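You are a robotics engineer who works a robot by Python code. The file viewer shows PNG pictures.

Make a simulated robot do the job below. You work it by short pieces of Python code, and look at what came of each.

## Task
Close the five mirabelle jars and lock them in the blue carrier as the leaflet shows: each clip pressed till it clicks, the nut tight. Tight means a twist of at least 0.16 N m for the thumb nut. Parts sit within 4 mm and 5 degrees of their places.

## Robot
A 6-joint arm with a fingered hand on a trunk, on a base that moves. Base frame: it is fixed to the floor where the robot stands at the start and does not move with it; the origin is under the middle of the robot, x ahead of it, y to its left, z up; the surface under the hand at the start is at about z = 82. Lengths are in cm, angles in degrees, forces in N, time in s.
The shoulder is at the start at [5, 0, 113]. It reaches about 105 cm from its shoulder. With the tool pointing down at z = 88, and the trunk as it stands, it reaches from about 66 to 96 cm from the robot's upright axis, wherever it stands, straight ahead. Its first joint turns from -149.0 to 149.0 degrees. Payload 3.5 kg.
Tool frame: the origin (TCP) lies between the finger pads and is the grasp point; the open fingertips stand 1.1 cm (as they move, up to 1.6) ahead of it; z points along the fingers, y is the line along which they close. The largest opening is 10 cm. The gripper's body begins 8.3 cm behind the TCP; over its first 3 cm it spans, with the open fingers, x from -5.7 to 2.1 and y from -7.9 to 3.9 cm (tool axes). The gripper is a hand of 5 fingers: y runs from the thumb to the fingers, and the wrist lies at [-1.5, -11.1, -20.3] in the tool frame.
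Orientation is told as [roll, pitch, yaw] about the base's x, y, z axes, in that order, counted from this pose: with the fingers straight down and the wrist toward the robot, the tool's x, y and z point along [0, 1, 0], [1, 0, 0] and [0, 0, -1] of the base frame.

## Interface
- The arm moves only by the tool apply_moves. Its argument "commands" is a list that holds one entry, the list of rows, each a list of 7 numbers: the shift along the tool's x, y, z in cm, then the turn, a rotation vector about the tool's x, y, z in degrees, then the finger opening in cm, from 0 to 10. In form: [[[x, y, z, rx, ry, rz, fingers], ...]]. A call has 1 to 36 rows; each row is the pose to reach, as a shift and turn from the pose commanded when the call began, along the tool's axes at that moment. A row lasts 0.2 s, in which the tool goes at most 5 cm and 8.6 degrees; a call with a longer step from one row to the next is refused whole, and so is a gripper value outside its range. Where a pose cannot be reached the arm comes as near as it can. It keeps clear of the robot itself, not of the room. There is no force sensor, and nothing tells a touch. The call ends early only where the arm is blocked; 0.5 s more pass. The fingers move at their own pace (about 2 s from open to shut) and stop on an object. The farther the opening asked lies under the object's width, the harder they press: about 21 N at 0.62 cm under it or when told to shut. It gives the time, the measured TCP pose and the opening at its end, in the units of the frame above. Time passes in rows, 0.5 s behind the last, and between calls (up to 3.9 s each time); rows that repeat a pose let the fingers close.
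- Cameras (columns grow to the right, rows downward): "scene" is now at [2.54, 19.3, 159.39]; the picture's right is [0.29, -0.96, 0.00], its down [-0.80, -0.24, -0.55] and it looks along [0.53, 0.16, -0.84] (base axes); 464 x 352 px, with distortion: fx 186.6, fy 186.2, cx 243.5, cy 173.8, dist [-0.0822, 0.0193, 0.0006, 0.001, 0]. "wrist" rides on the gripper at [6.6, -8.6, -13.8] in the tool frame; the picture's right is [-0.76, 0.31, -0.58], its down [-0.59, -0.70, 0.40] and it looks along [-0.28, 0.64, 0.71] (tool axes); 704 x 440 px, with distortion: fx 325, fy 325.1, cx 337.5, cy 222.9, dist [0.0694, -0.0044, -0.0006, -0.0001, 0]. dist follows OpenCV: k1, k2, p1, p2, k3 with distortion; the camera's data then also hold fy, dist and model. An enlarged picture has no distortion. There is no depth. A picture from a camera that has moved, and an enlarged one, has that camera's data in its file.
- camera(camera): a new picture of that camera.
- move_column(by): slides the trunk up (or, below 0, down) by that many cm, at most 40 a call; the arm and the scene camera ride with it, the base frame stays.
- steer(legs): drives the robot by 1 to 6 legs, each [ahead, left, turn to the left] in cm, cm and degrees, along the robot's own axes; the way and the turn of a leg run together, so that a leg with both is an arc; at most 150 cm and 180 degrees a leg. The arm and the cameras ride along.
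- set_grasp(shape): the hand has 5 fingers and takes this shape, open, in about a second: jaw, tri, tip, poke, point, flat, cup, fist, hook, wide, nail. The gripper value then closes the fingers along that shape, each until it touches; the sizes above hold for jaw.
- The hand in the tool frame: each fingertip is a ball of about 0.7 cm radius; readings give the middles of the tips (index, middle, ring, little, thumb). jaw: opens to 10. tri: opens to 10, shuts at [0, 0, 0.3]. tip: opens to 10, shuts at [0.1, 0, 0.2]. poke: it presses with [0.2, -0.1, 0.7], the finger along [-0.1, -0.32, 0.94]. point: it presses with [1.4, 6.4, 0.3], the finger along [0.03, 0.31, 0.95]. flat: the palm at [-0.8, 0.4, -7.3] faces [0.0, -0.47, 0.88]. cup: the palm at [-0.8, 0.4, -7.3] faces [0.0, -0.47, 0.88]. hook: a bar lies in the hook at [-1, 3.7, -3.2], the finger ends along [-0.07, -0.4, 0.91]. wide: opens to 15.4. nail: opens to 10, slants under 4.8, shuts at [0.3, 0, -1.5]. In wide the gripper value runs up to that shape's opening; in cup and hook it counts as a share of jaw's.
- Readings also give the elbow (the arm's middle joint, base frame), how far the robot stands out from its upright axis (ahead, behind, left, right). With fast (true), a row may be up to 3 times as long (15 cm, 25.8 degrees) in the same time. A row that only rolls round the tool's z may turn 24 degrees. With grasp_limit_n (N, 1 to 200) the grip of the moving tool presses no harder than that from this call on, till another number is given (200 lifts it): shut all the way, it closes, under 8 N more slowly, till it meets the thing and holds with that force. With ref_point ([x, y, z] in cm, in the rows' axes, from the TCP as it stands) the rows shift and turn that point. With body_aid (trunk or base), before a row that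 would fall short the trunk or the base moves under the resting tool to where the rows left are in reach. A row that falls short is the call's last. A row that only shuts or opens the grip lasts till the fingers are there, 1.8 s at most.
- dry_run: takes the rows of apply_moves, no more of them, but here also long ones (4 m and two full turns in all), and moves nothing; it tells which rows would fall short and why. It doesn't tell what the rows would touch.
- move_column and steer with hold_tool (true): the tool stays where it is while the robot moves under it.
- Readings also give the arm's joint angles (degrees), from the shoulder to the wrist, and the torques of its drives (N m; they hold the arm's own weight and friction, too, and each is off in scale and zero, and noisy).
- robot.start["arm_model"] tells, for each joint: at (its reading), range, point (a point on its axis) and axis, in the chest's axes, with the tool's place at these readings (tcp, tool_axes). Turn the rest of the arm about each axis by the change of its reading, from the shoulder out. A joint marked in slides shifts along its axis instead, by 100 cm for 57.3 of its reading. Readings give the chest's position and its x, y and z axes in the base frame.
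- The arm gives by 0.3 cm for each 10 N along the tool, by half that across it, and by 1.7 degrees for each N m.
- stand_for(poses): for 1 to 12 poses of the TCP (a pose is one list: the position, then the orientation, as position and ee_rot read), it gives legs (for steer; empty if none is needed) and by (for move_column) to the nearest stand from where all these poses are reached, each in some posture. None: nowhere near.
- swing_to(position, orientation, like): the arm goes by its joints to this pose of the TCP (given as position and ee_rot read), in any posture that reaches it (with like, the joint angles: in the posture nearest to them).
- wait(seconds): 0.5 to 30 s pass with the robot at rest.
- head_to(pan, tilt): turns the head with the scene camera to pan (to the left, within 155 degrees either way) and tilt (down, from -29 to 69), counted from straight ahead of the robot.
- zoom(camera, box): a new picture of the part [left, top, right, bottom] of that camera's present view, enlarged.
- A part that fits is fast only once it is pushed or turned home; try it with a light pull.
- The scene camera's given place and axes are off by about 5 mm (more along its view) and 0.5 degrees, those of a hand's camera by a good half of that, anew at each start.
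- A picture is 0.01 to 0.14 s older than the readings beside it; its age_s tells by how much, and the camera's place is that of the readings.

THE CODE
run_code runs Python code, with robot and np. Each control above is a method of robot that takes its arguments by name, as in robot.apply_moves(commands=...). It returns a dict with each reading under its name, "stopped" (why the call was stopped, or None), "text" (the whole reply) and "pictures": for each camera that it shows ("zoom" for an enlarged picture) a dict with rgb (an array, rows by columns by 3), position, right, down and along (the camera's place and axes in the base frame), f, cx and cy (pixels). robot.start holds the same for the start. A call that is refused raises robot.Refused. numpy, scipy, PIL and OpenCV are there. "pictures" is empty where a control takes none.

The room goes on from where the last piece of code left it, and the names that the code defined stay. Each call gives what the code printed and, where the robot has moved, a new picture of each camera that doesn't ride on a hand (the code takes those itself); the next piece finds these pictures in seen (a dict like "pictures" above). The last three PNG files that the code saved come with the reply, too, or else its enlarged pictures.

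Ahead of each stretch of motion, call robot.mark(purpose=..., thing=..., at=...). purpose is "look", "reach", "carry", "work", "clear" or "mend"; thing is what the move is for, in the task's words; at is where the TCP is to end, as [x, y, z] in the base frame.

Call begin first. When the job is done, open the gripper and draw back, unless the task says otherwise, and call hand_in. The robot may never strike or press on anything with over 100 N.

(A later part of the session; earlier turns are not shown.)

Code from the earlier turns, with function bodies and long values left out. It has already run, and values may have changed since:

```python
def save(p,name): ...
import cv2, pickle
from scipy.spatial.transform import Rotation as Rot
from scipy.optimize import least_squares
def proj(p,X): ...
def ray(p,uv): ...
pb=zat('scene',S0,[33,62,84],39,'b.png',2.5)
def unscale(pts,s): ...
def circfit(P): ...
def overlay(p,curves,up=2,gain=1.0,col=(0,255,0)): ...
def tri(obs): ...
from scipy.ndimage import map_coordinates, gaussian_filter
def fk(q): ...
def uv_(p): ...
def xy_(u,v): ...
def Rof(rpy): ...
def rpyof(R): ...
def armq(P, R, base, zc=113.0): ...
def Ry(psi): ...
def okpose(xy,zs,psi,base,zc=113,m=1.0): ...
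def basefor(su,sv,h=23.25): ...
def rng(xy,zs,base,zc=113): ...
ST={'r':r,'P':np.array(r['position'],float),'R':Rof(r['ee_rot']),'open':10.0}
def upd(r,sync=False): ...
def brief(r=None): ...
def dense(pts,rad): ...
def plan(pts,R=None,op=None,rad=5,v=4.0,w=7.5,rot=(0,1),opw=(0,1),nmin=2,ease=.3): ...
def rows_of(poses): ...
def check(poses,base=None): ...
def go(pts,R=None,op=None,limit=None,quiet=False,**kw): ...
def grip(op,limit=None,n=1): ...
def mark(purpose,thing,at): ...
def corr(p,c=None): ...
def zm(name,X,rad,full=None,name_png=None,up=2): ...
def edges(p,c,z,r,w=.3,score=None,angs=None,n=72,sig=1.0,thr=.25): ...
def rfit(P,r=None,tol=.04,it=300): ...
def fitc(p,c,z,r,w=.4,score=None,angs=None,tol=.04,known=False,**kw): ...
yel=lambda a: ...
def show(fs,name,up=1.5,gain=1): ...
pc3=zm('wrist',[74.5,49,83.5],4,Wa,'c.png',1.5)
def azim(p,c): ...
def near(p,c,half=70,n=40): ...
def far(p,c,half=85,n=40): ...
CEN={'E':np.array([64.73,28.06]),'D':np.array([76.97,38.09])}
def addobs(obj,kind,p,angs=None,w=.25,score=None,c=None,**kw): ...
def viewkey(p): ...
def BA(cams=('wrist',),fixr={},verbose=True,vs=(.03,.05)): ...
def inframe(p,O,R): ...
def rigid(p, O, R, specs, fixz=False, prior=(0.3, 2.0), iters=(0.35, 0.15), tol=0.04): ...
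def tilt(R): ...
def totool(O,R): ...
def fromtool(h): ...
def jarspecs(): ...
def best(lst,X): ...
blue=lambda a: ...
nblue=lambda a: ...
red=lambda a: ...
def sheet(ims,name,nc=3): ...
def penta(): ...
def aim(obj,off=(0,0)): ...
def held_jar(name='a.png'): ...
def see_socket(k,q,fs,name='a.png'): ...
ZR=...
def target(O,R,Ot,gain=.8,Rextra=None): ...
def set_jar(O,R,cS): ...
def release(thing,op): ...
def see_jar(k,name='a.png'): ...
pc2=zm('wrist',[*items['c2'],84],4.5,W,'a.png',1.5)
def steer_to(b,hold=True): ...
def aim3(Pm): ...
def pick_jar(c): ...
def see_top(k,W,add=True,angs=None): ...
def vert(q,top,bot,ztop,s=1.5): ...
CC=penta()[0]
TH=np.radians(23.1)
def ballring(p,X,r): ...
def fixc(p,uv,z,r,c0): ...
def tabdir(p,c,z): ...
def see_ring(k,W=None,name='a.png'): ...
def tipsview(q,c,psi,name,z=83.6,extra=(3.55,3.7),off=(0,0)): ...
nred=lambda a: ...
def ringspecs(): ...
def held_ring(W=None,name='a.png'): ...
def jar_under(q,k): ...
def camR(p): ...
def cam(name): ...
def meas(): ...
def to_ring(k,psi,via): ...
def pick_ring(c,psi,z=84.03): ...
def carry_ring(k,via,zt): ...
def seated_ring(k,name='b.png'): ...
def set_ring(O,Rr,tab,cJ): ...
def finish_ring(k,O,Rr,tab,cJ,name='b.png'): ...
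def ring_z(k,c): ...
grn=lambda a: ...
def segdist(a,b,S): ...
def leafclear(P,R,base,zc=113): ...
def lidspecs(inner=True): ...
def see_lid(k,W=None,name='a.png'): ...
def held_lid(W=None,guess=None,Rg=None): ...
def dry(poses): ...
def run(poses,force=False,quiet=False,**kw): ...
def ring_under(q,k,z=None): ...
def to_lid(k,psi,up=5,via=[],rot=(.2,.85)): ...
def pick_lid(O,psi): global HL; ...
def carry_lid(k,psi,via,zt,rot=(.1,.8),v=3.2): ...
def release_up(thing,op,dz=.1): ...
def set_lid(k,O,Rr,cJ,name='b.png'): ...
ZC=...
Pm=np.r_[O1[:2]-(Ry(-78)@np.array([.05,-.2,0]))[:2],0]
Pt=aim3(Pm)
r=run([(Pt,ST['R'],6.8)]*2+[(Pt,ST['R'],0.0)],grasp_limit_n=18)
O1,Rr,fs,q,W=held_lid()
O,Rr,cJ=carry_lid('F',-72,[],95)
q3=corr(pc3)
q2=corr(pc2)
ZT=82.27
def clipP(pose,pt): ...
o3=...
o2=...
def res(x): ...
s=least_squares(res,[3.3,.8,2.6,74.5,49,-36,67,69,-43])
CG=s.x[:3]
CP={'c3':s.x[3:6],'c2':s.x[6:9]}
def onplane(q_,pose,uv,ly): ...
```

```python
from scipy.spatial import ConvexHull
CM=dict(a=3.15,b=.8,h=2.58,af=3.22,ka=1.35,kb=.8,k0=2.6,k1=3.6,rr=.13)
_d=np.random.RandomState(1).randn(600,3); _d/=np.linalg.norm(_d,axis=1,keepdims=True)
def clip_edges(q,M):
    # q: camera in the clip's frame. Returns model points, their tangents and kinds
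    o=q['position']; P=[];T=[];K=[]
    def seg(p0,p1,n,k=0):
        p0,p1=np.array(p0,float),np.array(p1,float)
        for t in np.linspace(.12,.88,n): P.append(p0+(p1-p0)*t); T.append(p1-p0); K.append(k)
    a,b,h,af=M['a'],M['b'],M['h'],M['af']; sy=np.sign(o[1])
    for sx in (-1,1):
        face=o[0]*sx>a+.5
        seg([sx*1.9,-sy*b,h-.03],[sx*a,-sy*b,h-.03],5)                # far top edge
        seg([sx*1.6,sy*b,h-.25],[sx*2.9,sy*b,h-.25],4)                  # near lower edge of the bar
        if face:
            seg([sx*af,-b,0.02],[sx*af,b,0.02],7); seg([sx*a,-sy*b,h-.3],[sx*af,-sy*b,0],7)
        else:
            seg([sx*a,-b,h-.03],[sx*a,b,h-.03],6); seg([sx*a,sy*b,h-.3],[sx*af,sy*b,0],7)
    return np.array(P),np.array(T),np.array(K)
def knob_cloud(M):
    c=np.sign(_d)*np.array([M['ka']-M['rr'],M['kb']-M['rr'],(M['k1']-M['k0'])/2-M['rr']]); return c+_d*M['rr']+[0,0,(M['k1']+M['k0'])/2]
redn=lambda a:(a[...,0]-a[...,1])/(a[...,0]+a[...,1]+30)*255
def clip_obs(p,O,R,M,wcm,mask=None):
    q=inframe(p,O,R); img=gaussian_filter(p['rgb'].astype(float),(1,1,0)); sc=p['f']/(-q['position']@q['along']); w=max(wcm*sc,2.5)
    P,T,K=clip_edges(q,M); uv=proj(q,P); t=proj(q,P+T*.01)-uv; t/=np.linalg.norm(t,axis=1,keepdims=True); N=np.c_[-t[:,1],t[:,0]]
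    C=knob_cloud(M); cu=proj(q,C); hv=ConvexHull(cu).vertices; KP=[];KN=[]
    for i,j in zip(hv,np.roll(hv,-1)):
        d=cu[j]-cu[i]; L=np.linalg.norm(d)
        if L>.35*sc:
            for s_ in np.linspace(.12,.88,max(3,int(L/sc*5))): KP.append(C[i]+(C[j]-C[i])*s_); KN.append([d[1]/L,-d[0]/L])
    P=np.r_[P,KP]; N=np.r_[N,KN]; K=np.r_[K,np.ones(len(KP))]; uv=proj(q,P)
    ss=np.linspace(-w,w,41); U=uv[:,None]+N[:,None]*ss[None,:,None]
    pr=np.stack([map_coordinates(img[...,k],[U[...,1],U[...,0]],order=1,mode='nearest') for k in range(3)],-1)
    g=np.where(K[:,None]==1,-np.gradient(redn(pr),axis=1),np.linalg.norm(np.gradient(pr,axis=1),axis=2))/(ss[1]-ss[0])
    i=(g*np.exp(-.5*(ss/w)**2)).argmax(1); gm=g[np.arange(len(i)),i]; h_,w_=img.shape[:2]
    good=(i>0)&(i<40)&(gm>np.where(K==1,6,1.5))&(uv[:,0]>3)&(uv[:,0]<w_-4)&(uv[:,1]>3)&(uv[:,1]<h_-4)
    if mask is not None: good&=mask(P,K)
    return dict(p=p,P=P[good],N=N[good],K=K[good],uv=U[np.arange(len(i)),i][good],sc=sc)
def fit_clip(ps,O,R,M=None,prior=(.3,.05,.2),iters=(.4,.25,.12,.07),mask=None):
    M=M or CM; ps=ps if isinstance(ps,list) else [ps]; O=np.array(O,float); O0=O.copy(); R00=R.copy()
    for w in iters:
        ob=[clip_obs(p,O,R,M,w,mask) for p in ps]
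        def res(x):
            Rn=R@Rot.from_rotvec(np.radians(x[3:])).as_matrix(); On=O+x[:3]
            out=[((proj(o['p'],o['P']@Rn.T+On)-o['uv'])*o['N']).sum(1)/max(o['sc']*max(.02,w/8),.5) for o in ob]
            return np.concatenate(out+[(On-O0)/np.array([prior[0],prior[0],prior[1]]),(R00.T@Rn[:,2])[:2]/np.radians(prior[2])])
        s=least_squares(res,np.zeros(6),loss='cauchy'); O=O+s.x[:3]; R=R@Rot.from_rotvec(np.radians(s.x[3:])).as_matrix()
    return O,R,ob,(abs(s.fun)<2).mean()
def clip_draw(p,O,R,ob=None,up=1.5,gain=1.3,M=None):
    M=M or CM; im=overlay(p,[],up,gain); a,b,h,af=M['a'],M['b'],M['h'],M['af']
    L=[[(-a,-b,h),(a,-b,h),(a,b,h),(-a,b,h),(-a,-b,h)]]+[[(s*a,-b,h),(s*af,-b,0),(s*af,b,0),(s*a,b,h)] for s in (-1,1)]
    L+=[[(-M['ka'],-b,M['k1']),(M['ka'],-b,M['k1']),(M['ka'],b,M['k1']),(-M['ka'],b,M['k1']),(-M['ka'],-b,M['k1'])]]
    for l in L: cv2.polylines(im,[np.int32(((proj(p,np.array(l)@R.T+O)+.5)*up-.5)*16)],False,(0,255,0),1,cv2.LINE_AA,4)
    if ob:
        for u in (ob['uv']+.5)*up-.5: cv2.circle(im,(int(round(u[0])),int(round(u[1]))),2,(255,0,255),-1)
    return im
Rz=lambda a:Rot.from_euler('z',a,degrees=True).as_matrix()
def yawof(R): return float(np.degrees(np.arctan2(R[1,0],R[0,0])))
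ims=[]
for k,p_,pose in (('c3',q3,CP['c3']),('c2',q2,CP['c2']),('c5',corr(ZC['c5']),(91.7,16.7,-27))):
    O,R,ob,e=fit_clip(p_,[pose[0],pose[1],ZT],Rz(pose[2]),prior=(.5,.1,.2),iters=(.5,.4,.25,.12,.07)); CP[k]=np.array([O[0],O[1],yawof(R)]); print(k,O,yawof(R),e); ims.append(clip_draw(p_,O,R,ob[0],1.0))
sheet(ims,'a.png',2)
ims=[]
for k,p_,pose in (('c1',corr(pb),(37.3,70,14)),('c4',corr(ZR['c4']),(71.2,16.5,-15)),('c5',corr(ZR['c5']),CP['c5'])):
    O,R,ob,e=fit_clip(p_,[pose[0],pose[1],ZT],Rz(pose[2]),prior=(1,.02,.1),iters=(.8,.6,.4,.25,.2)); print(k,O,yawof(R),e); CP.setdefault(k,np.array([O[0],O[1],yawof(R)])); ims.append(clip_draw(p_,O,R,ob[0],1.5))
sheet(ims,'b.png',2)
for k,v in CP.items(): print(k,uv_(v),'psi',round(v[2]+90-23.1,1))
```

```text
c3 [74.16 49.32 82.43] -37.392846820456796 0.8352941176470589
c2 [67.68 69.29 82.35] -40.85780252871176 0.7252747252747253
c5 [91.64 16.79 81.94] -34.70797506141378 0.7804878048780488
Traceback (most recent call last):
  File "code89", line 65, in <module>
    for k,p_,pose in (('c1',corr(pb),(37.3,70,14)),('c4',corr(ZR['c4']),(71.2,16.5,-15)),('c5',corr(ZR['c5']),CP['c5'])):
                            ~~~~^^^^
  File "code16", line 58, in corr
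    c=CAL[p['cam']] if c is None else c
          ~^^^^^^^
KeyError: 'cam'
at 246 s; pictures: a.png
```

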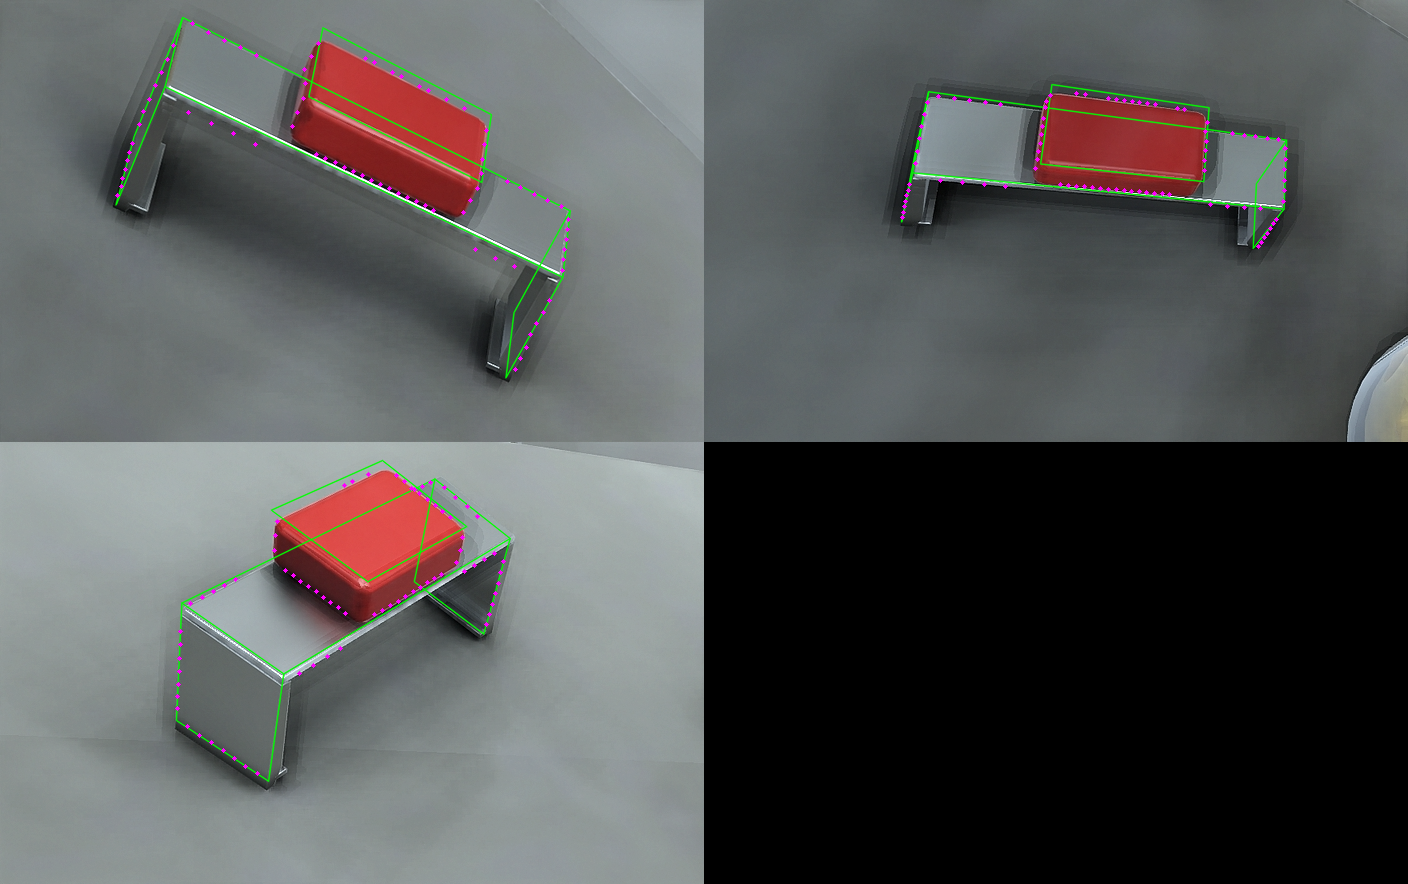

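```python
q5=corr(ZC['c5'])
o5=[((-1,1,1),(275,250)),((-1,-1,1),(427,353)),((1,-1,1),(771,144)),((1,1,1),(661,53)),((-1,1,0),(263,431)),((-1,-1,0),(401,521))]
k5=[((-1,-1,1),(545,211)),((-1,1,1),(412,121)),((1,1,1),(578,39)),((1,-1,1),(697,131)),((-1,-1,0),(543,273)),((-1,1,0),(411,183)),((1,-1,0),(693,186))]
k3=[((-1,-1,1),(463,150)),((-1,1,1),(482,58)),((1,1,1),(732,180)),((1,-1,1),(719,271)),((-1,-1,0),(436,206)),((1,-1,0),(693,329))]
k2=[((-1,-1,1),(512,245)),((-1,1,1),(516,138)),((1,1,1),(755,169)),((1,-1,1),(748,267)),((-1,-1,0),(494,272)),((1,-1,0),(735,296))]
def res(x):
    a,b,h,af,ka,kb,k1=x[:7]; out=[]
    for q_,ob,kb_,pose in ((q3,o3,k3,x[7:10]),(q2,o2,k2,x[10:13]),(q5,o5,k5,x[13:16])):
        for s_,uv in ob: out+=list(proj(q_,clipP(pose,[s_[0]*(a if s_[2] else af),s_[1]*b,s_[2]*h]))-unscale(uv,1.5))
        for s_,uv in kb_: out+=list(proj(q_,clipP(pose,[s_[0]*ka,s_[1]*kb,k1 if s_[2] else h]))-unscale(uv,1.5))
    return out
s=least_squares(res,[3.15,.8,2.6,3.2,1.35,.75,3.5,*CP['c3'],*CP['c2'],*CP['c5']],loss='soft_l1'); print(s.x,np.abs(s.fun).max(),np.std(s.fun))
a,b,h,af,ka,kb,k1=s.x[:7]; CM.update(a=a,b=b,h=h,af=af,ka=ka,kb=kb,k0=h,k1=k1,rr=.12)
CP['c3'],CP['c2'],CP['c5']=s.x[7:10],s.x[10:13],s.x[13:16]
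ims=[]
for k,p_ in (('c3',q3),('c2',q2),('c5',q5)):
    pose=CP[k]; O,R,ob,e=fit_clip(p_,[pose[0],pose[1],ZT],Rz(pose[2]),prior=(.5,.1,.2),iters=(.25,.12,.07)); print(k,O,yawof(R),e); ims.append(clip_draw(p_,O,R,ob[0],1.0))
sheet(ims,'a.png',2)
for nm,uv in (('hook tip low',(220,321)),('hook tip top',(223,310)),('leg inner foot',(189,317)),('leg inner top',(262,155)),('bar under',(540,292)),('hook R',(729,551)),('hook R top',(731,541)),('leg R inner foot',(750,562))): print(nm,onplane(q3,CP['c3'],uv,-b))
pb['cam']='scene'; ims=[]
for k,p_,pose in (('c1',corr(pb),(37.3,70,14)),('c4',corr(ZR['c4']),(71.2,16.5,-15)),('c5',corr(ZR['c5']),CP['c5'])):
    O,R,ob,e=fit_clip(p_,[pose[0],pose[1],ZT],Rz(pose[2]),prior=(1,.02,.1),iters=(.8,.6,.4,.25,.2)); print(k,O,yawof(R),e); CP.setdefault(k,np.array([O[0],O[1],yawof(R)])); ims.append(clip_draw(p_,O,R,ob[0],1.5))
sheet(ims,'b.png',2)
for k,v in CP.items(): print(k,uv_(v),'psi',round(v[2]+90-23.1,1))
```

```text
[  3.11   0.78   2.64   3.27   1.34   0.7    3.57  74.26  49.37 -37.73  67.7   69.24 -40.42  91.28  16.74 -34.94] 6.30205754831519 2.0584694289932197
c3 [74.19 49.3  82.39] -38.00695953360179 0.8863636363636364
c2 [67.61 69.19 82.47] -40.577408316856236 0.8
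c5 [91.26 16.74 82.27] -35.1348005846325 0.9125
hook tip low [-2.82  0.13]
hook tip top [-2.83  0.29]
leg inner foot [-3.1   0.01]
leg inner top [-2.97  2.43]
bar under [-0.14  2.36]
hook R [2.83 0.06]
hook R top [2.79 0.21]
leg R inner foot [3.09 0.03]
c1 [37.34 70.01 82.27] 7.291504721312797 0.875
c4 [71.   16.72 82.27] -17.15009750976424 0.9285714285714286
c5 [91.28 16.77 82.27] -34.57831030009108 0.9404761904761905
c3 [87.68 16.27] psi 29.2
c2 [89.44 37.13] psi 26.5
c5 [ 90.53 -20.41] psi 32.0
c1 [61.82 49.75] psi 74.2
c4 [ 71.87 -12.48] psi 49.7
at 246 s; pictures: a.png, b.png
```

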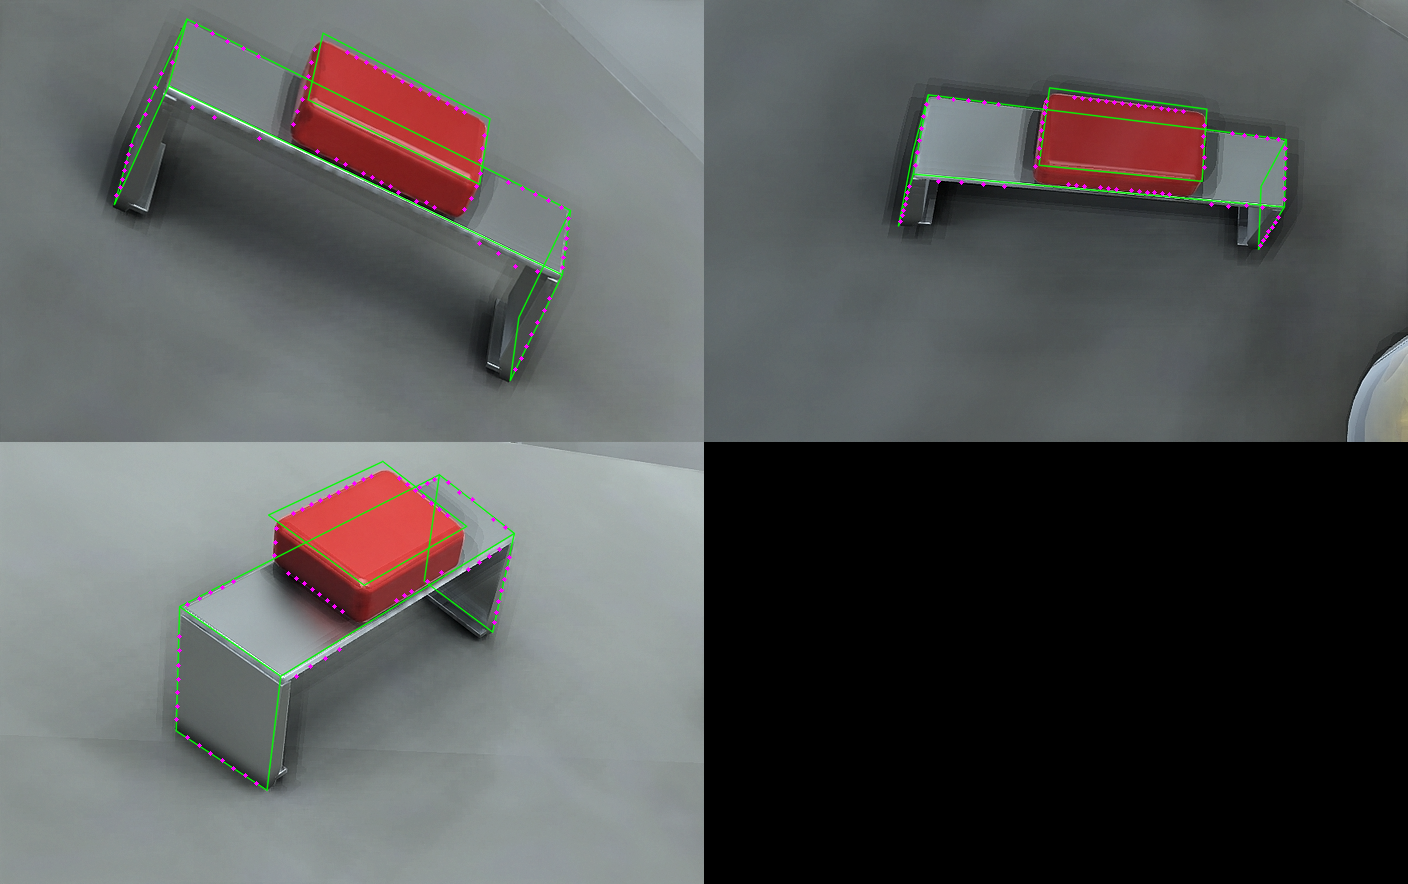

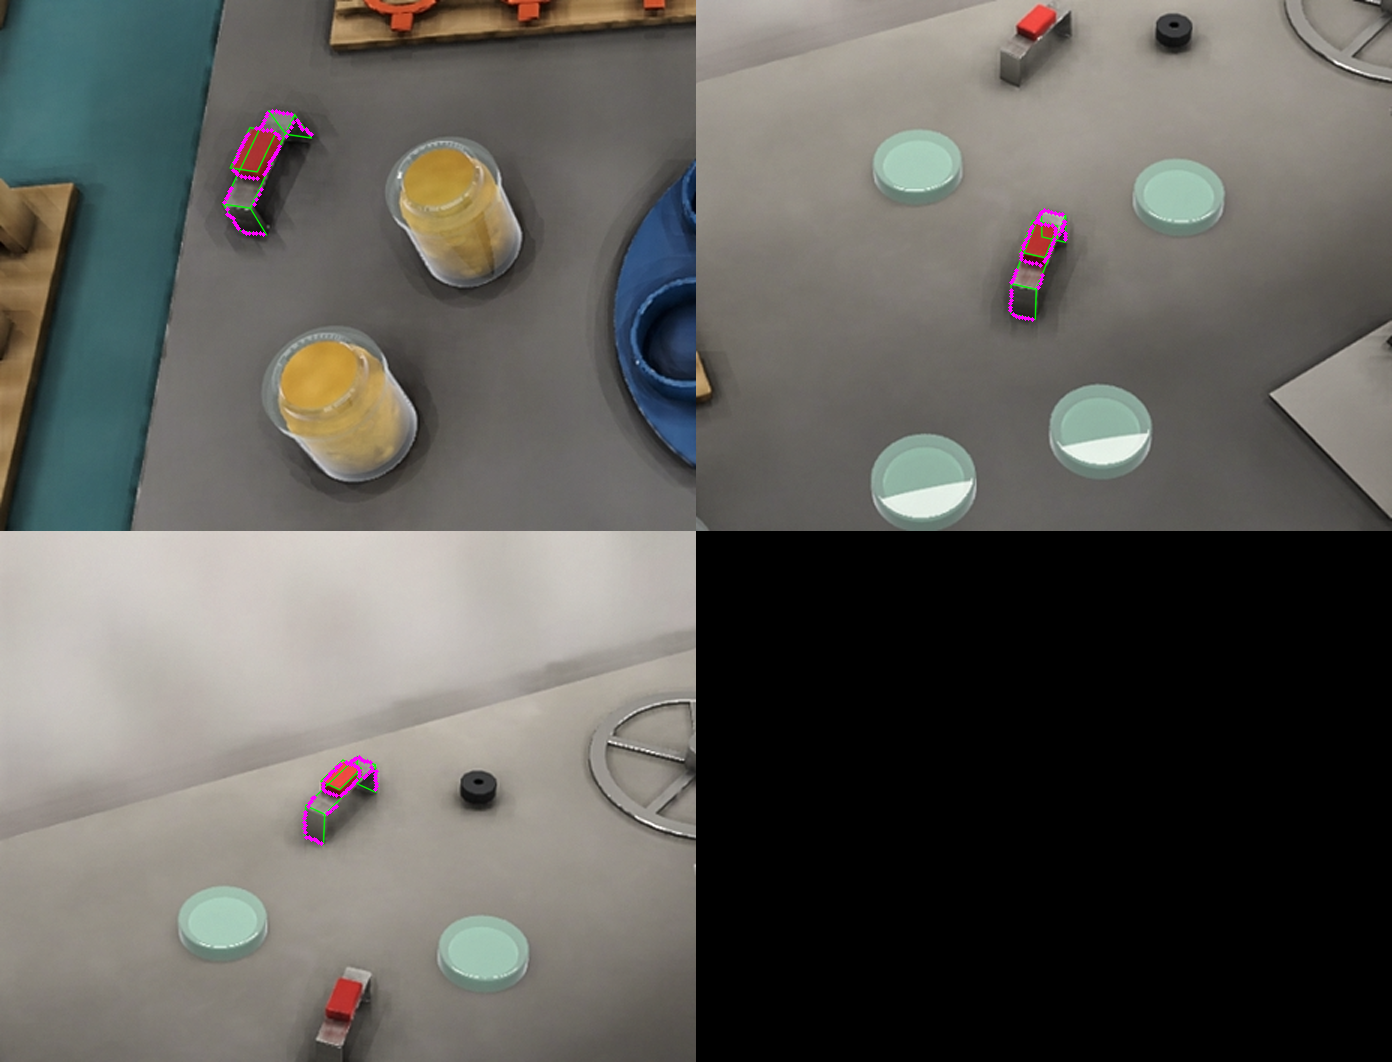

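```python
release_up('glass lid',6.4,.05)
def psi_of(k): return CP[k][2]+90-np.degrees(TH)
def see_clip(k,name='a.png'):
    W=cam('wrist'); c=CP[k]; q=zm('wrist',[c[0],c[1],84.3],3.8,W)
    O,R,ob,e=fit_clip(q,[c[0],c[1],ZT],Rz(c[2]),prior=(.5,.06,.2),iters=(.45,.3,.2,.12,.07)); print(k,O,round(yawof(R),1),round(e,2),'was',c); save(clip_draw(q,O,R,ob[0],1.5),name); return O,yawof(R)
mark('reach','clip',[*CP['c1'][:2],85.6]); P0=ST['P'].copy()
ps=plan([P0+[0,0,7.5],[37,48,98.8],[*CP['c1'][:2],96],[*CP['c1'][:2],88.8]],Ry(psi_of('c1')),3.2,rad=[3,6,4],rot=(.25,.95),opw=(.25,.7),w=8.4,ease=.15); print(check(ps),len(ps))
r=run(ps); print(r['fingertips'])
O,yw=see_clip('c1')
Sa=cam('scene'); ZS4=zm('scene',[*CC,89],12,Sa,'b.png',2); zm('scene',[*CP['c1'][:2],88],7,Sa,'c.png',2);
```

```text
t 247.6 pos [32.4, 34.06, 91.25] rot [-0.1, 0.2, -49.1] open 6.44 | cmd [32.53 33.99 91.18] [ -0.13   0.39 -48.9 ] | stop None q [-55.1, 88.6, 0.0, 2.3, -35.8, -97.3, 102.3] tq [0.42, 14.28, -0.53, -1.12, -0.73, -0.17, -0.13] zc 113.09
(np.True_, array([  51.99, -104.07,  -36.8 ,  -52.56]), array([ 75.97, -56.51,  28.59, 101.87])) 29
t 254.0 pos [37.34, 70.25, 88.88] rot [0.2, 0.1, 97.2] open 3.14 | cmd [37.34 70.01 88.8 ] [ 0.    0.   97.29] | stop None q [-52.8, 87.2, 0.0, 16.0, 28.6, -62.2, -52.2] tq [0.05, 20.42, -0.04, -1.94, 0.61, 0.51, -0.09] zc 113.07
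[[0.83, 2.3, 0.42], [-0.92, 2.33, 0.44], [-2.42, -1.72, -4.09], [-3.3, -1.42, -4.91], [0.06, -2.4, 0.2]]
c1 [37.37 69.98 82.14] 7.3 0.83 was [37.34 70.01  7.29]
at 254 s; pictures: scene, a.png, b.png, c.png
```

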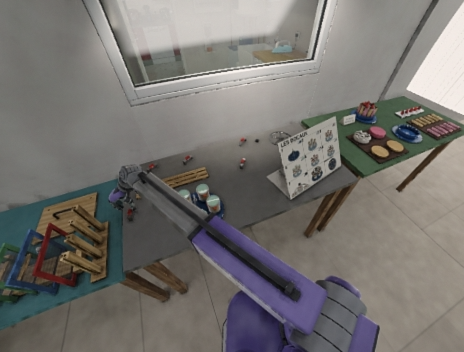

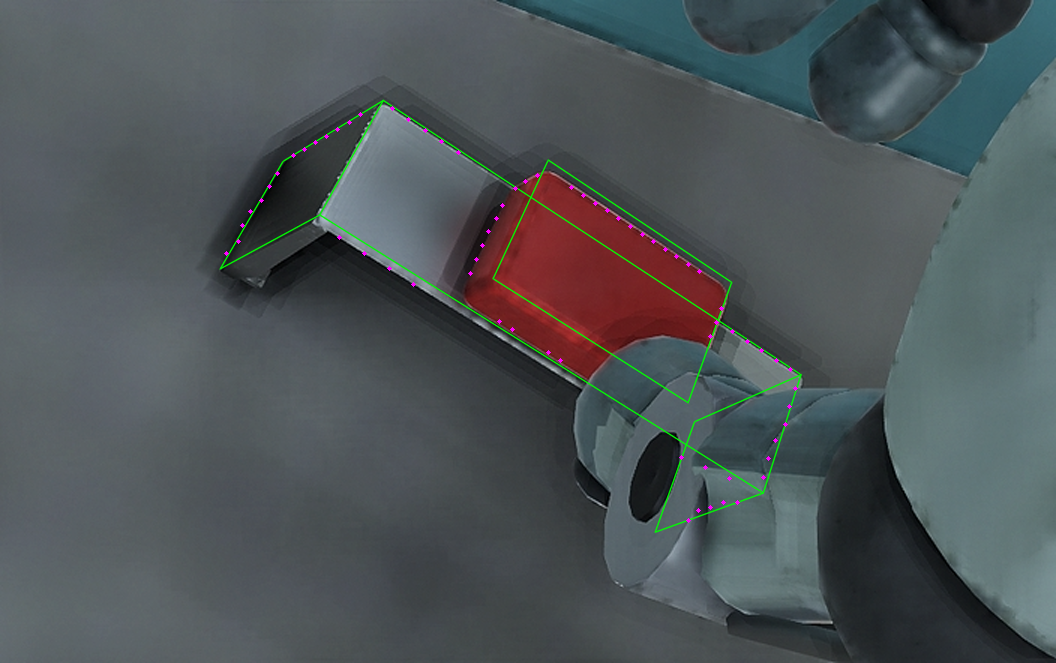

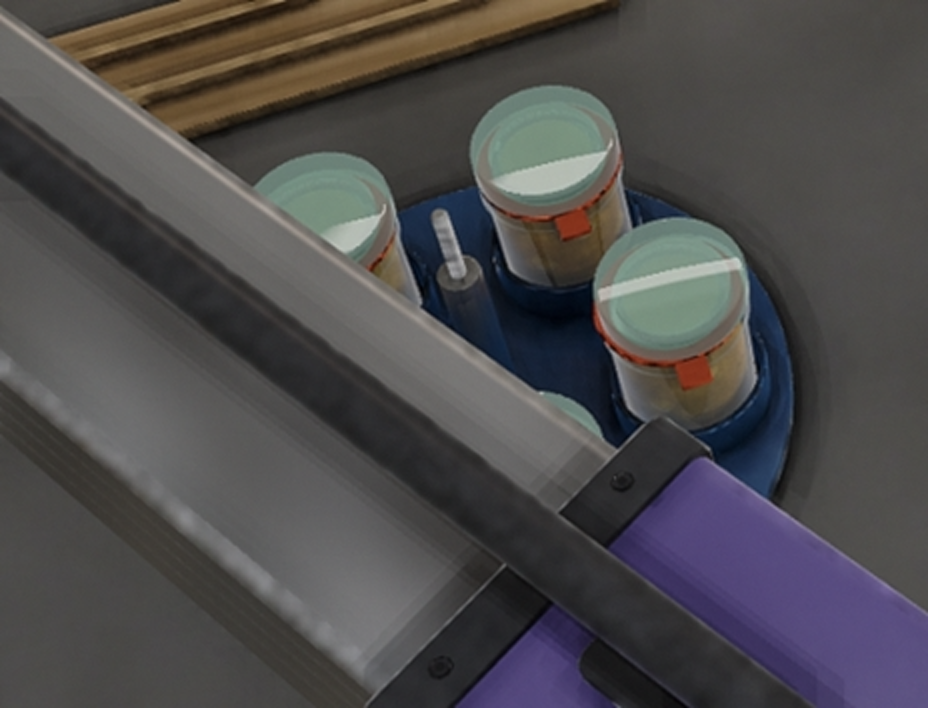

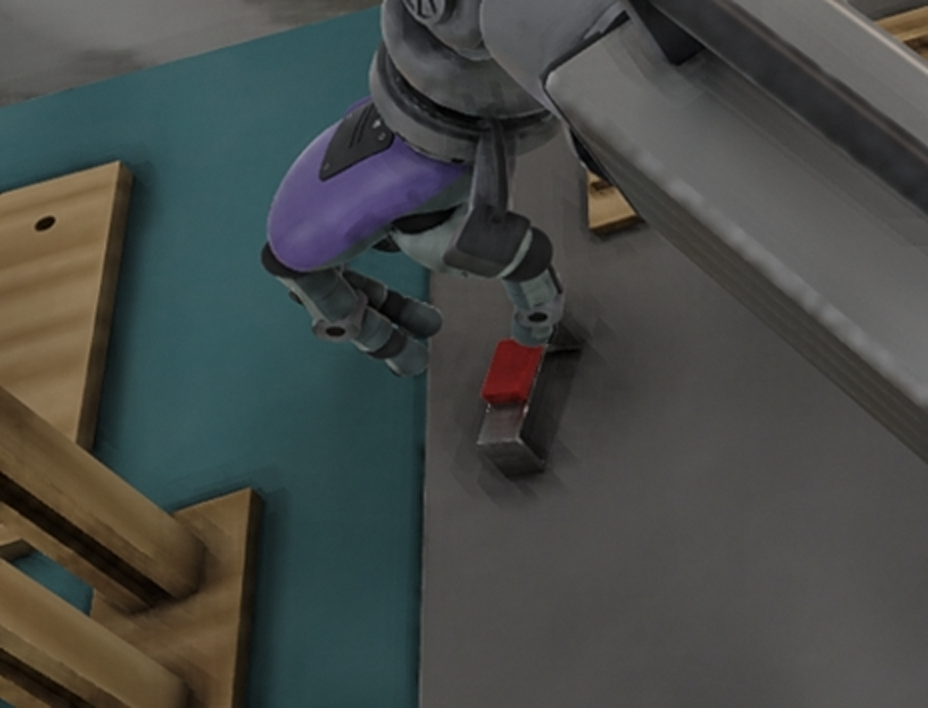

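```python
def pick_clip(O,yw):
    Rt=Rof([0,0,yw+90]); Pm=np.r_[O[:2]-(Rt@np.array([0,-.15,0]))[:2],(O[2]+ZT)/2+3.47]; Pt=aim3(Pm); mark('reach','clip',Pt)
    ps=plan([Pt+[0,0,1.7],Pt],Rt,v=1.2,rad=.5,rot=(0,.5)); ps+=[(ps[-1][0],ps[-1][1],ps[-1][2]),(ps[-1][0],ps[-1][1],0.0)]
    r=run(ps,grasp_limit_n=20); print(r['fingertips']); assert .7<r['opening']<2.0
FLIP=np.diag([1.,-1,-1])
def held_clip(guess=None,W=None,name='a.png',iters=(.35,.25,.12,.07)):
    W=W or cam('wrist'); P,R=meas(); q=zm('wrist',P+[0,0,-1.8],4.2,W)
    h=guess or (np.array([0,-.2,3.47]),FLIP); O,Rc=fromtool(h)
    O,Rc,ob,e=fit_clip(q,O,Rc,prior=(.2,.12,3),iters=iters,mask=lambda P,K:(P[:,0]>.75)|((K==1)&(P[:,0]>.6)))
    h=totool(O,Rc); print('clip',O,'yaw err',round((yawof(Rc)-np.degrees(TH))%180-90,1),'tilt',tilt(Rc),'fit',round(e,2),len(ob[0]['P']),'| in tool',h[0],np.degrees(Rot.from_matrix(h[1]@FLIP).as_rotvec()))
    if name: save(clip_draw(q,O,Rc,ob[0],1.8),name)
    return O,Rc,h,q,W
pick_clip(O,yw)
O,Rc,HC,q,W=held_clip()
Sa=cam('scene'); sq=zm('scene',O+[0,0,3],5,Sa); save(clip_draw(sq,O,Rc,None,2.5),'b.png')
```

```text
t 256.4 pos [37.4, 70.01, 85.62] rot [0.2, 0.1, 97.2] open 1.39 | cmd [37.45 70.05 85.67] [ 0.    0.   97.29] | stop None q [-52.7, 84.9, 0.0, 16.2, 29.2, -60.1, -53.5] tq [0.1, 20.96, -0.77, -3.13, 0.54, 0.56, -0.1] zc 113.07
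[[0.71, 1.26, 0.27], [-0.89, 1.04, 0.39], [-2.4, -1.75, -4.32], [-3.3, -1.59, -5.19], [0.1, -1.4, 0.17]]
clip [37.67 70.06 82.09] yaw err 71.9 tilt [-0.83  1.53] fit 0.92 35 | in tool [-0.17 -0.11  3.6 ] [ 1.51 -0.88  2.14]
at 256 s; pictures: scene, a.png, b.png
```

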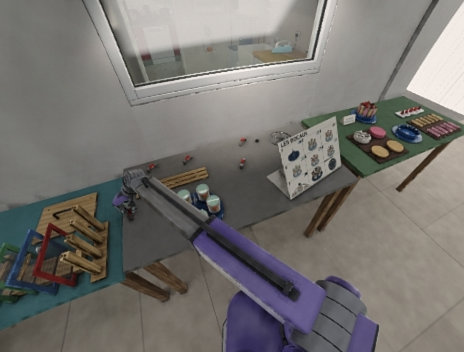

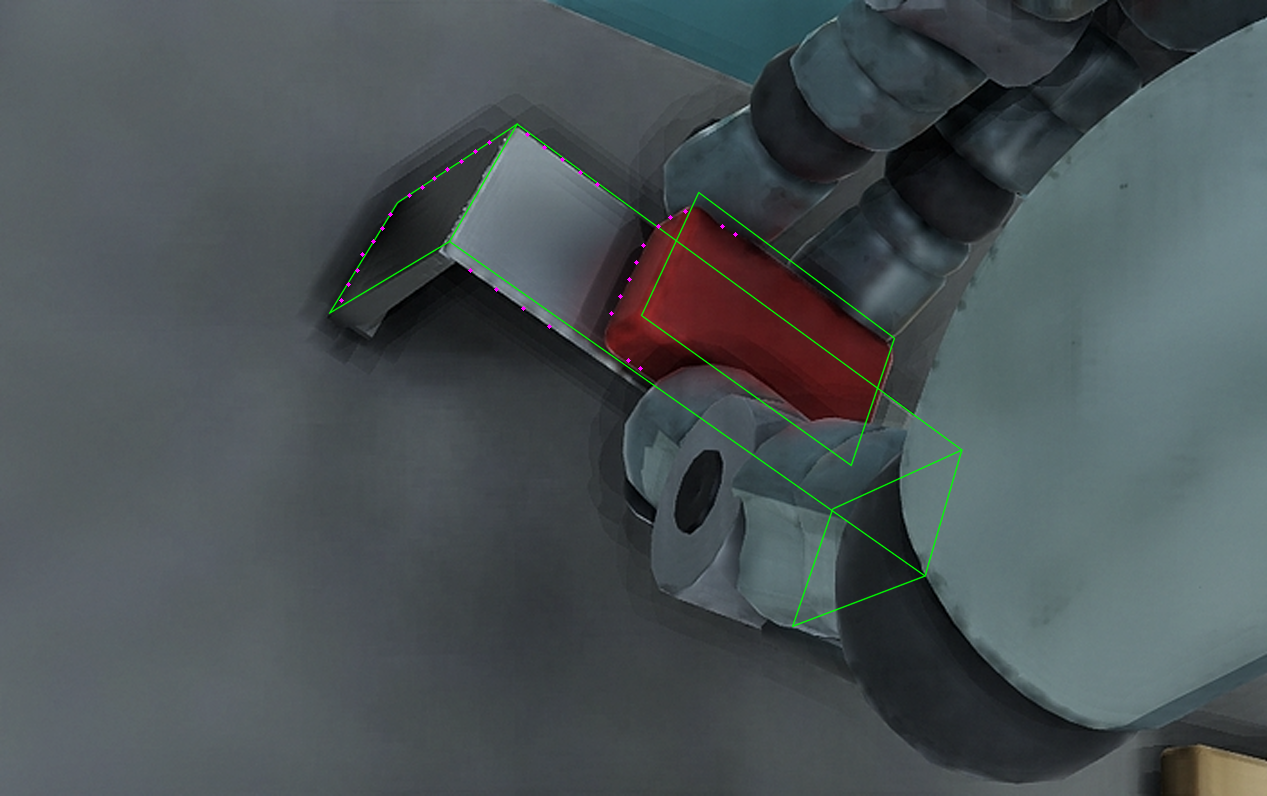

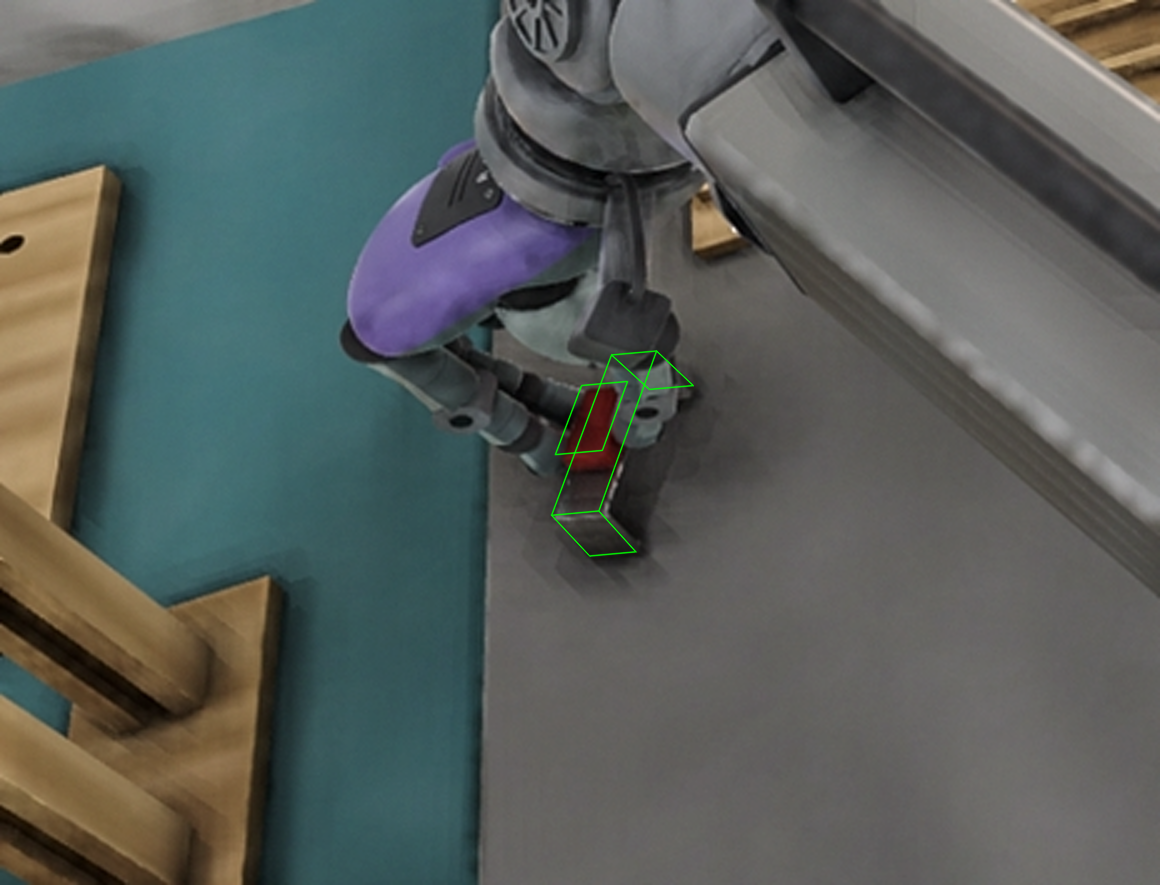

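```python
def held_clip(guess=None,W=None,name='a.png',iters=(.3,.2,.12,.07),zp=.04):
    W=W or cam('wrist'); P,R=meas(); q=zm('wrist',P+[0,0,-2.2],4.6,W)
    h=guess or (np.array([0,-.2,P[2]-ZT]),FLIP); O,Rc=fromtool(h)
    O,Rc,ob,e=fit_clip(q,O,Rc,prior=(.2,zp,2),iters=iters,mask=lambda P,K:(P[:,0]>.75)|((K==1)&(P[:,1]<0)))
    h=totool(O,Rc); print('clip',O,'yaw err',round((yawof(Rc)-np.degrees(TH))%180-90,1),'tilt',tilt(Rc),'fit',round(e,2),len(ob[0]['P']),'| in tool',h[0],np.degrees(Rot.from_matrix(h[1]@FLIP).as_rotvec()))
    if name: save(clip_draw(q,O,Rc,ob[0],1.8),name)
    return O,Rc,h,q,W
O,Rc,HC,q,W=held_clip(W=W,name=None)
RCT=Rz(np.degrees(TH)+90)    # wanted orientation of a clip (its x toward the table's left)
def carry_clip(k,via,zt,rot=(.1,.8),v=3.8):
    Rt=RCT@HC[1].T; Pm=np.r_[CEN['t'+k],92.0]-Rt@HC[0]; Pt=aim3(Pm); P0=ST['P'].copy()
    mark('carry','clip',Pt-[0,0,3.1])
    ps=plan([P0+[0,0,zt-P0[2]-2.5]]+via+[[Pt[0],Pt[1],zt],Pt],Rt,rad=[5]+[5]*len(via)+[1.3],rot=rot,v=v,w=8.3)
    print(check(ps),len(ps),'leaflet',np.min([leafclear(p[0],p[1],ST['r']['robot x, y, heading']) for p in ps],0)); r=run(ps)
    assert r['opening']>.6,'clip lost'
carry_clip('L',[],97.3)
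O,Rc,HC,q,W=held_clip(HC)
Sa=cam('scene'); sq=zm('scene',O+[0,0,1],5,Sa); save(clip_draw(sq,O,Rc,None,2.5),'b.png')
```

```text
clip [37.65 70.   82.29] yaw err 71.9 tilt [-1.45  0.09] fit 0.94 47 | in tool [-0.15 -0.17  3.4 ] [ 0.15 -1.65  2.06]
(np.True_, array([ 48.98, -61.99, -17.37, -53.68]), array([ 76.25, -55.4 ,  29.13,  32.2 ])) 17 leaflet [48.85 48.42]
t 260.3 pos [34.55, 43.42, 95.44] rot [1.4, -0.1, 25.2] open 0.94 | cmd [34.65 43.19 95.39] [ 1.65 -0.18 25.16] | stop None q [-50.7, 93.2, 0.0, 0.6, -16.2, -59.4, 30.1] tq [-0.22, 14.42, -0.35, 1.62, -0.26, 0.7, -0.1] zc 113.05
clip [34.38 43.12 91.98] yaw err 1.3 tilt [0.1 1.5] fit 0.96 44 | in tool [-0.18 -0.29  3.41] [ 0.81 -2.81  0.71]
at 260 s; pictures: scene, a.png, b.png
```

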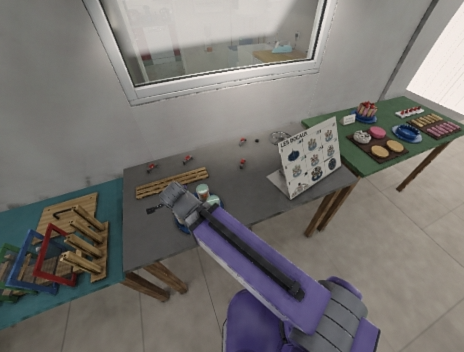

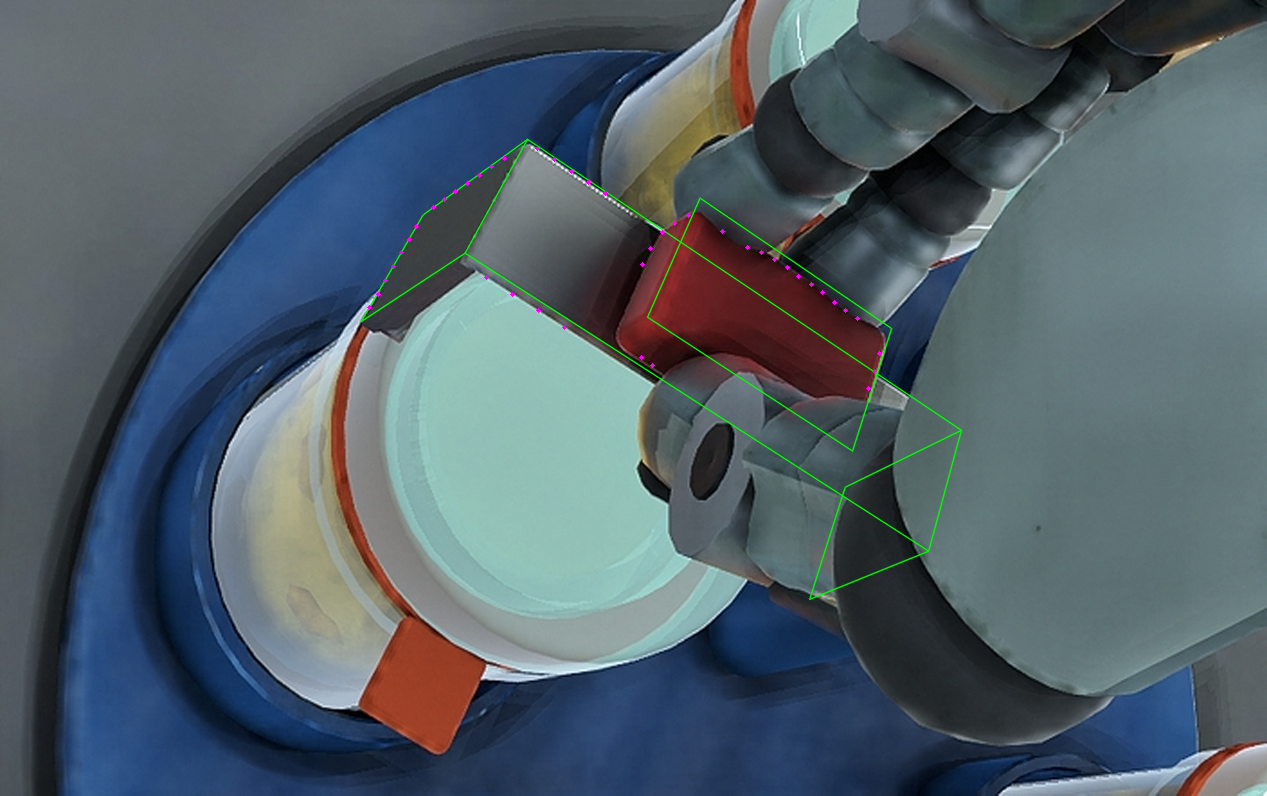

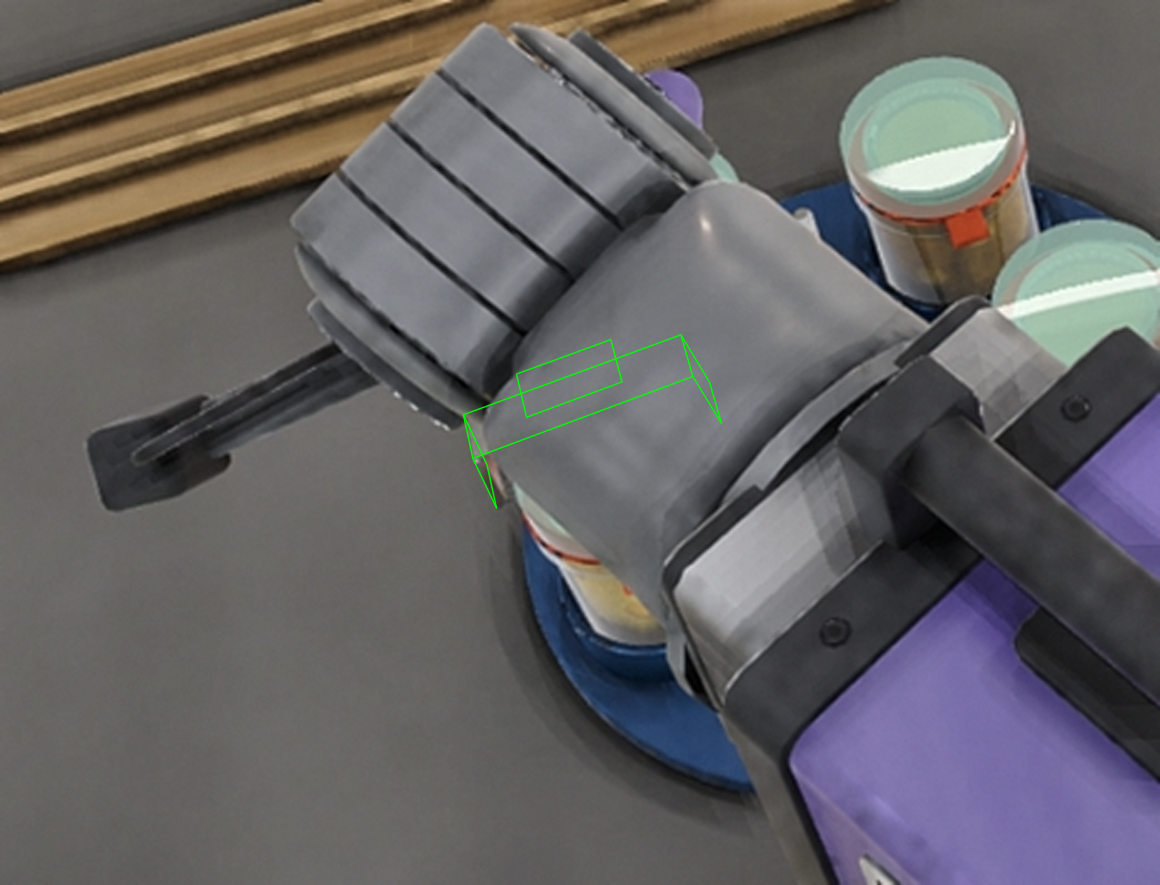

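```python
def clip_segs(o,M):
    a,b,h,af,t=M['a'],M['b'],M['h'],M['af'],M.get('t',.22); sy=np.sign(o[1]); S=[]
    for sx in (-1,1):
        face=o[0]*sx>a+.5
        S.append(([sx*1.9,-sy*b,h],[sx*a,-sy*b,h],6)); S.append(([sx*1.6,sy*b,h-t],[sx*2.8,sy*b,h-t],5))
        if face: S.append(([sx*af,-b,0],[sx*af,b,0],7)); S.append(([sx*M['at'],-sy*b,h-.3],[sx*af,-sy*b,0],7))
        else: S.append(([sx*a,-b,h],[sx*a,b,h],6)); S.append(([sx*M['at'],sy*b,h-.3],[sx*af,sy*b,0],7))
    return [(np.array(p0,float),np.array(p1,float),n) for p0,p1,n in S]
def clip_obs(p,O,R,M,wcm,mask=None):
    q=inframe(p,O,R); img=gaussian_filter(p['rgb'].astype(float),(1,1,0)); sc=p['f']/(-q['position']@q['along']); w=max(wcm*sc,2.5)
    P=[];T=[];ID=[];FR=[]
    for j,(p0,p1,n) in enumerate(clip_segs(q['position'],M)):
        for t in np.linspace(.12,.88,n): P.append(p0+(p1-p0)*t); T.append(p1-p0); ID.append(j); FR.append(t)
    P,T=np.array(P),np.array(T); uv=proj(q,P); t=proj(q,P+T*.01)-uv; t/=np.linalg.norm(t,axis=1,keepdims=True); N=np.c_[-t[:,1],t[:,0]]
    C=knob_cloud(M); cu=proj(q,C); hv=ConvexHull(cu).vertices; KP=[];KN=[];KI=[]
    for i,j in zip(hv,np.roll(hv,-1)):
        d=cu[j]-cu[i]; L=np.linalg.norm(d)
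        if L>.35*sc:
            for s_ in np.linspace(.12,.88,max(3,int(L/sc*5))): KP.append(C[i]+(C[j]-C[i])*s_); KN.append([d[1]/L,-d[0]/L]); KI.append((i,j,s_))
    K=np.r_[np.zeros(len(P)),np.ones(len(KP))]; REF=[('s',i,f) for i,f in zip(ID,FR)]+[('k',)+k for k in KI]
    P=np.r_[P,KP]; N=np.r_[N,KN]; uv=proj(q,P)
    ss=np.linspace(-w,w,61); U=uv[:,None]+N[:,None]*ss[None,:,None]
    pr=np.stack([map_coordinates(img[...,k],[U[...,1],U[...,0]],order=1,mode='nearest') for k in range(3)],-1)
    g=np.where(K[:,None]==1,-np.gradient(pr[...,0]-pr[...,1],axis=1),np.linalg.norm(np.gradient(pr,axis=1),axis=2))/(ss[1]-ss[0])
    i=(g*np.exp(-.5*(ss/w)**2)).argmax(1); gm=g[np.arange(len(i)),i]; h_,w_=img.shape[:2]
    good=(i>0)&(i<60)&(gm>np.where(K==1,3,1.5))&(uv[:,0]>3)&(uv[:,0]<w_-4)&(uv[:,1]>3)&(uv[:,1]<h_-4)
    good&=~((K==1)&(P[:,2]<M['k0']+.2))      # the knob's foot mirrors in the bar
    if mask is not None: good&=mask(P,K)
    return dict(p=p,P=P[good],N=N[good],K=K[good],uv=U[np.arange(len(i)),i][good],sc=sc,ref=[r_ for r_,g_ in zip(REF,good) if g_],o=q['position'])
def modelpts(ob,M):
    S=clip_segs(ob['o'],M); C=knob_cloud(M)
    return np.array([S[r_[1]][0]+(S[r_[1]][1]-S[r_[1]][0])*r_[2] if r_[0]=='s' else C[r_[1]]+(C[r_[2]]-C[r_[1]])*r_[3] for r_ in ob['ref']])
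CM.update(at=3.13,t=.25,a=3.13,b=.8,h=2.6,k0=2.6)
# the hover picture of this clip on the table
qh=None
import gc
VIEWS=[(q3,[*CP['c3'][:2],ZT,CP['c3'][2]]),(q2,[*CP['c2'][:2],ZT,CP['c2'][2]]),(q5,[*CP['c5'][:2],ZT,CP['c5'][2]])]
names=['a','b','h','af','at','t','ka','kb','k1']
for w in (.15,.1,.06):
    obs=[clip_obs(p_,np.array(v[:3]),Rz(v[3]),CM,w) for p_,v in VIEWS]
    def res(x):
        M=dict(CM,**dict(zip(names,x))); M['k0']=M['h']; out=[]
        for i,o in enumerate(obs):
            v=x[len(names)+4*i:][:4]; out.append(((proj(o['p'],modelpts(o,M)@Rz(v[3]).T+v[:3])-o['uv'])*o['N']).sum(1)/o['sc']/.012); out.append([(v[2]-ZT)/.05])
        return np.concatenate(out+[(x[:len(names)]-x0[:len(names)])/.15])
    x0=np.r_[[CM[n] for n in names],np.ravel([v for _,v in VIEWS])]
    s=least_squares(res,x0,loss='cauchy'); CM.update(zip(names,s.x)); CM['k0']=CM['h']; VIEWS=[(p_,list(s.x[len(names)+4*i:][:4])) for i,(p_,_) in enumerate(VIEWS)]
print({k:round(float(v),3) for k,v in CM.items()},(abs(s.fun)<2).mean(),np.round([v for _,v in VIEWS],2))
sheet([clip_draw(o['p'],np.array(v[:3]),Rz(v[3]),o,1.0) for o,(_,v) in zip(obs,VIEWS)],'b.png',2)
O,Rc,HC,q,W=held_clip((np.array([-.15,-.25,3.4]),FLIP),W=W)
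def lid_under(q,k):
    c0=CEN['t'+k]; az=azim(q,c0)
    sp=[(0,2.85,None,lambda q_:azim(q_,(0,0))+np.linspace(-15,45,24)),(1.07,2.85,None,lambda q_:azim(q_,(0,0))+np.linspace(98,112,8)),(.7,2.2,None,lambda q_:azim(q_,(0,0))+np.linspace(-20,115,50))]
    O_,R_,fs,e=rigid(q,[*c0,ZLID],np.eye(3),sp,prior=(.05,.1),iters=(.3,.15,.08)); print('lid',O_,round(e,2),[len(f['uv']) for f in fs],'was',c0); return O_,fs
ZLID=90.05
Ol,fs=lid_under(q,'L'); show(fs,'c.png',1.5);
```

```text
{'a': 3.125, 'b': 0.787, 'h': 2.677, 'af': 3.266, 'ka': 1.373, 'kb': 0.773, 'k0': 2.677, 'k1': 3.608, 'rr': 0.12, 'at': 3.16, 't': 0.091} 0.9372197309417041 [[ 74.24  49.36  82.26 -37.91]
 [ 67.66  69.23  82.3  -40.54]
 [ 91.39  16.74  82.11 -35.27]]
clip [34.4  43.12 91.88] yaw err 1.3 tilt [-0.34  0.38] fit 0.94 43 | in tool [-0.19 -0.27  3.51] [-0.06 -1.97  0.76]
lid [34.52 43.1  90.09] 0.39 [24, 8, 45] was [34.58 43.18]
at 260 s; pictures: b.png, a.png, c.png
```

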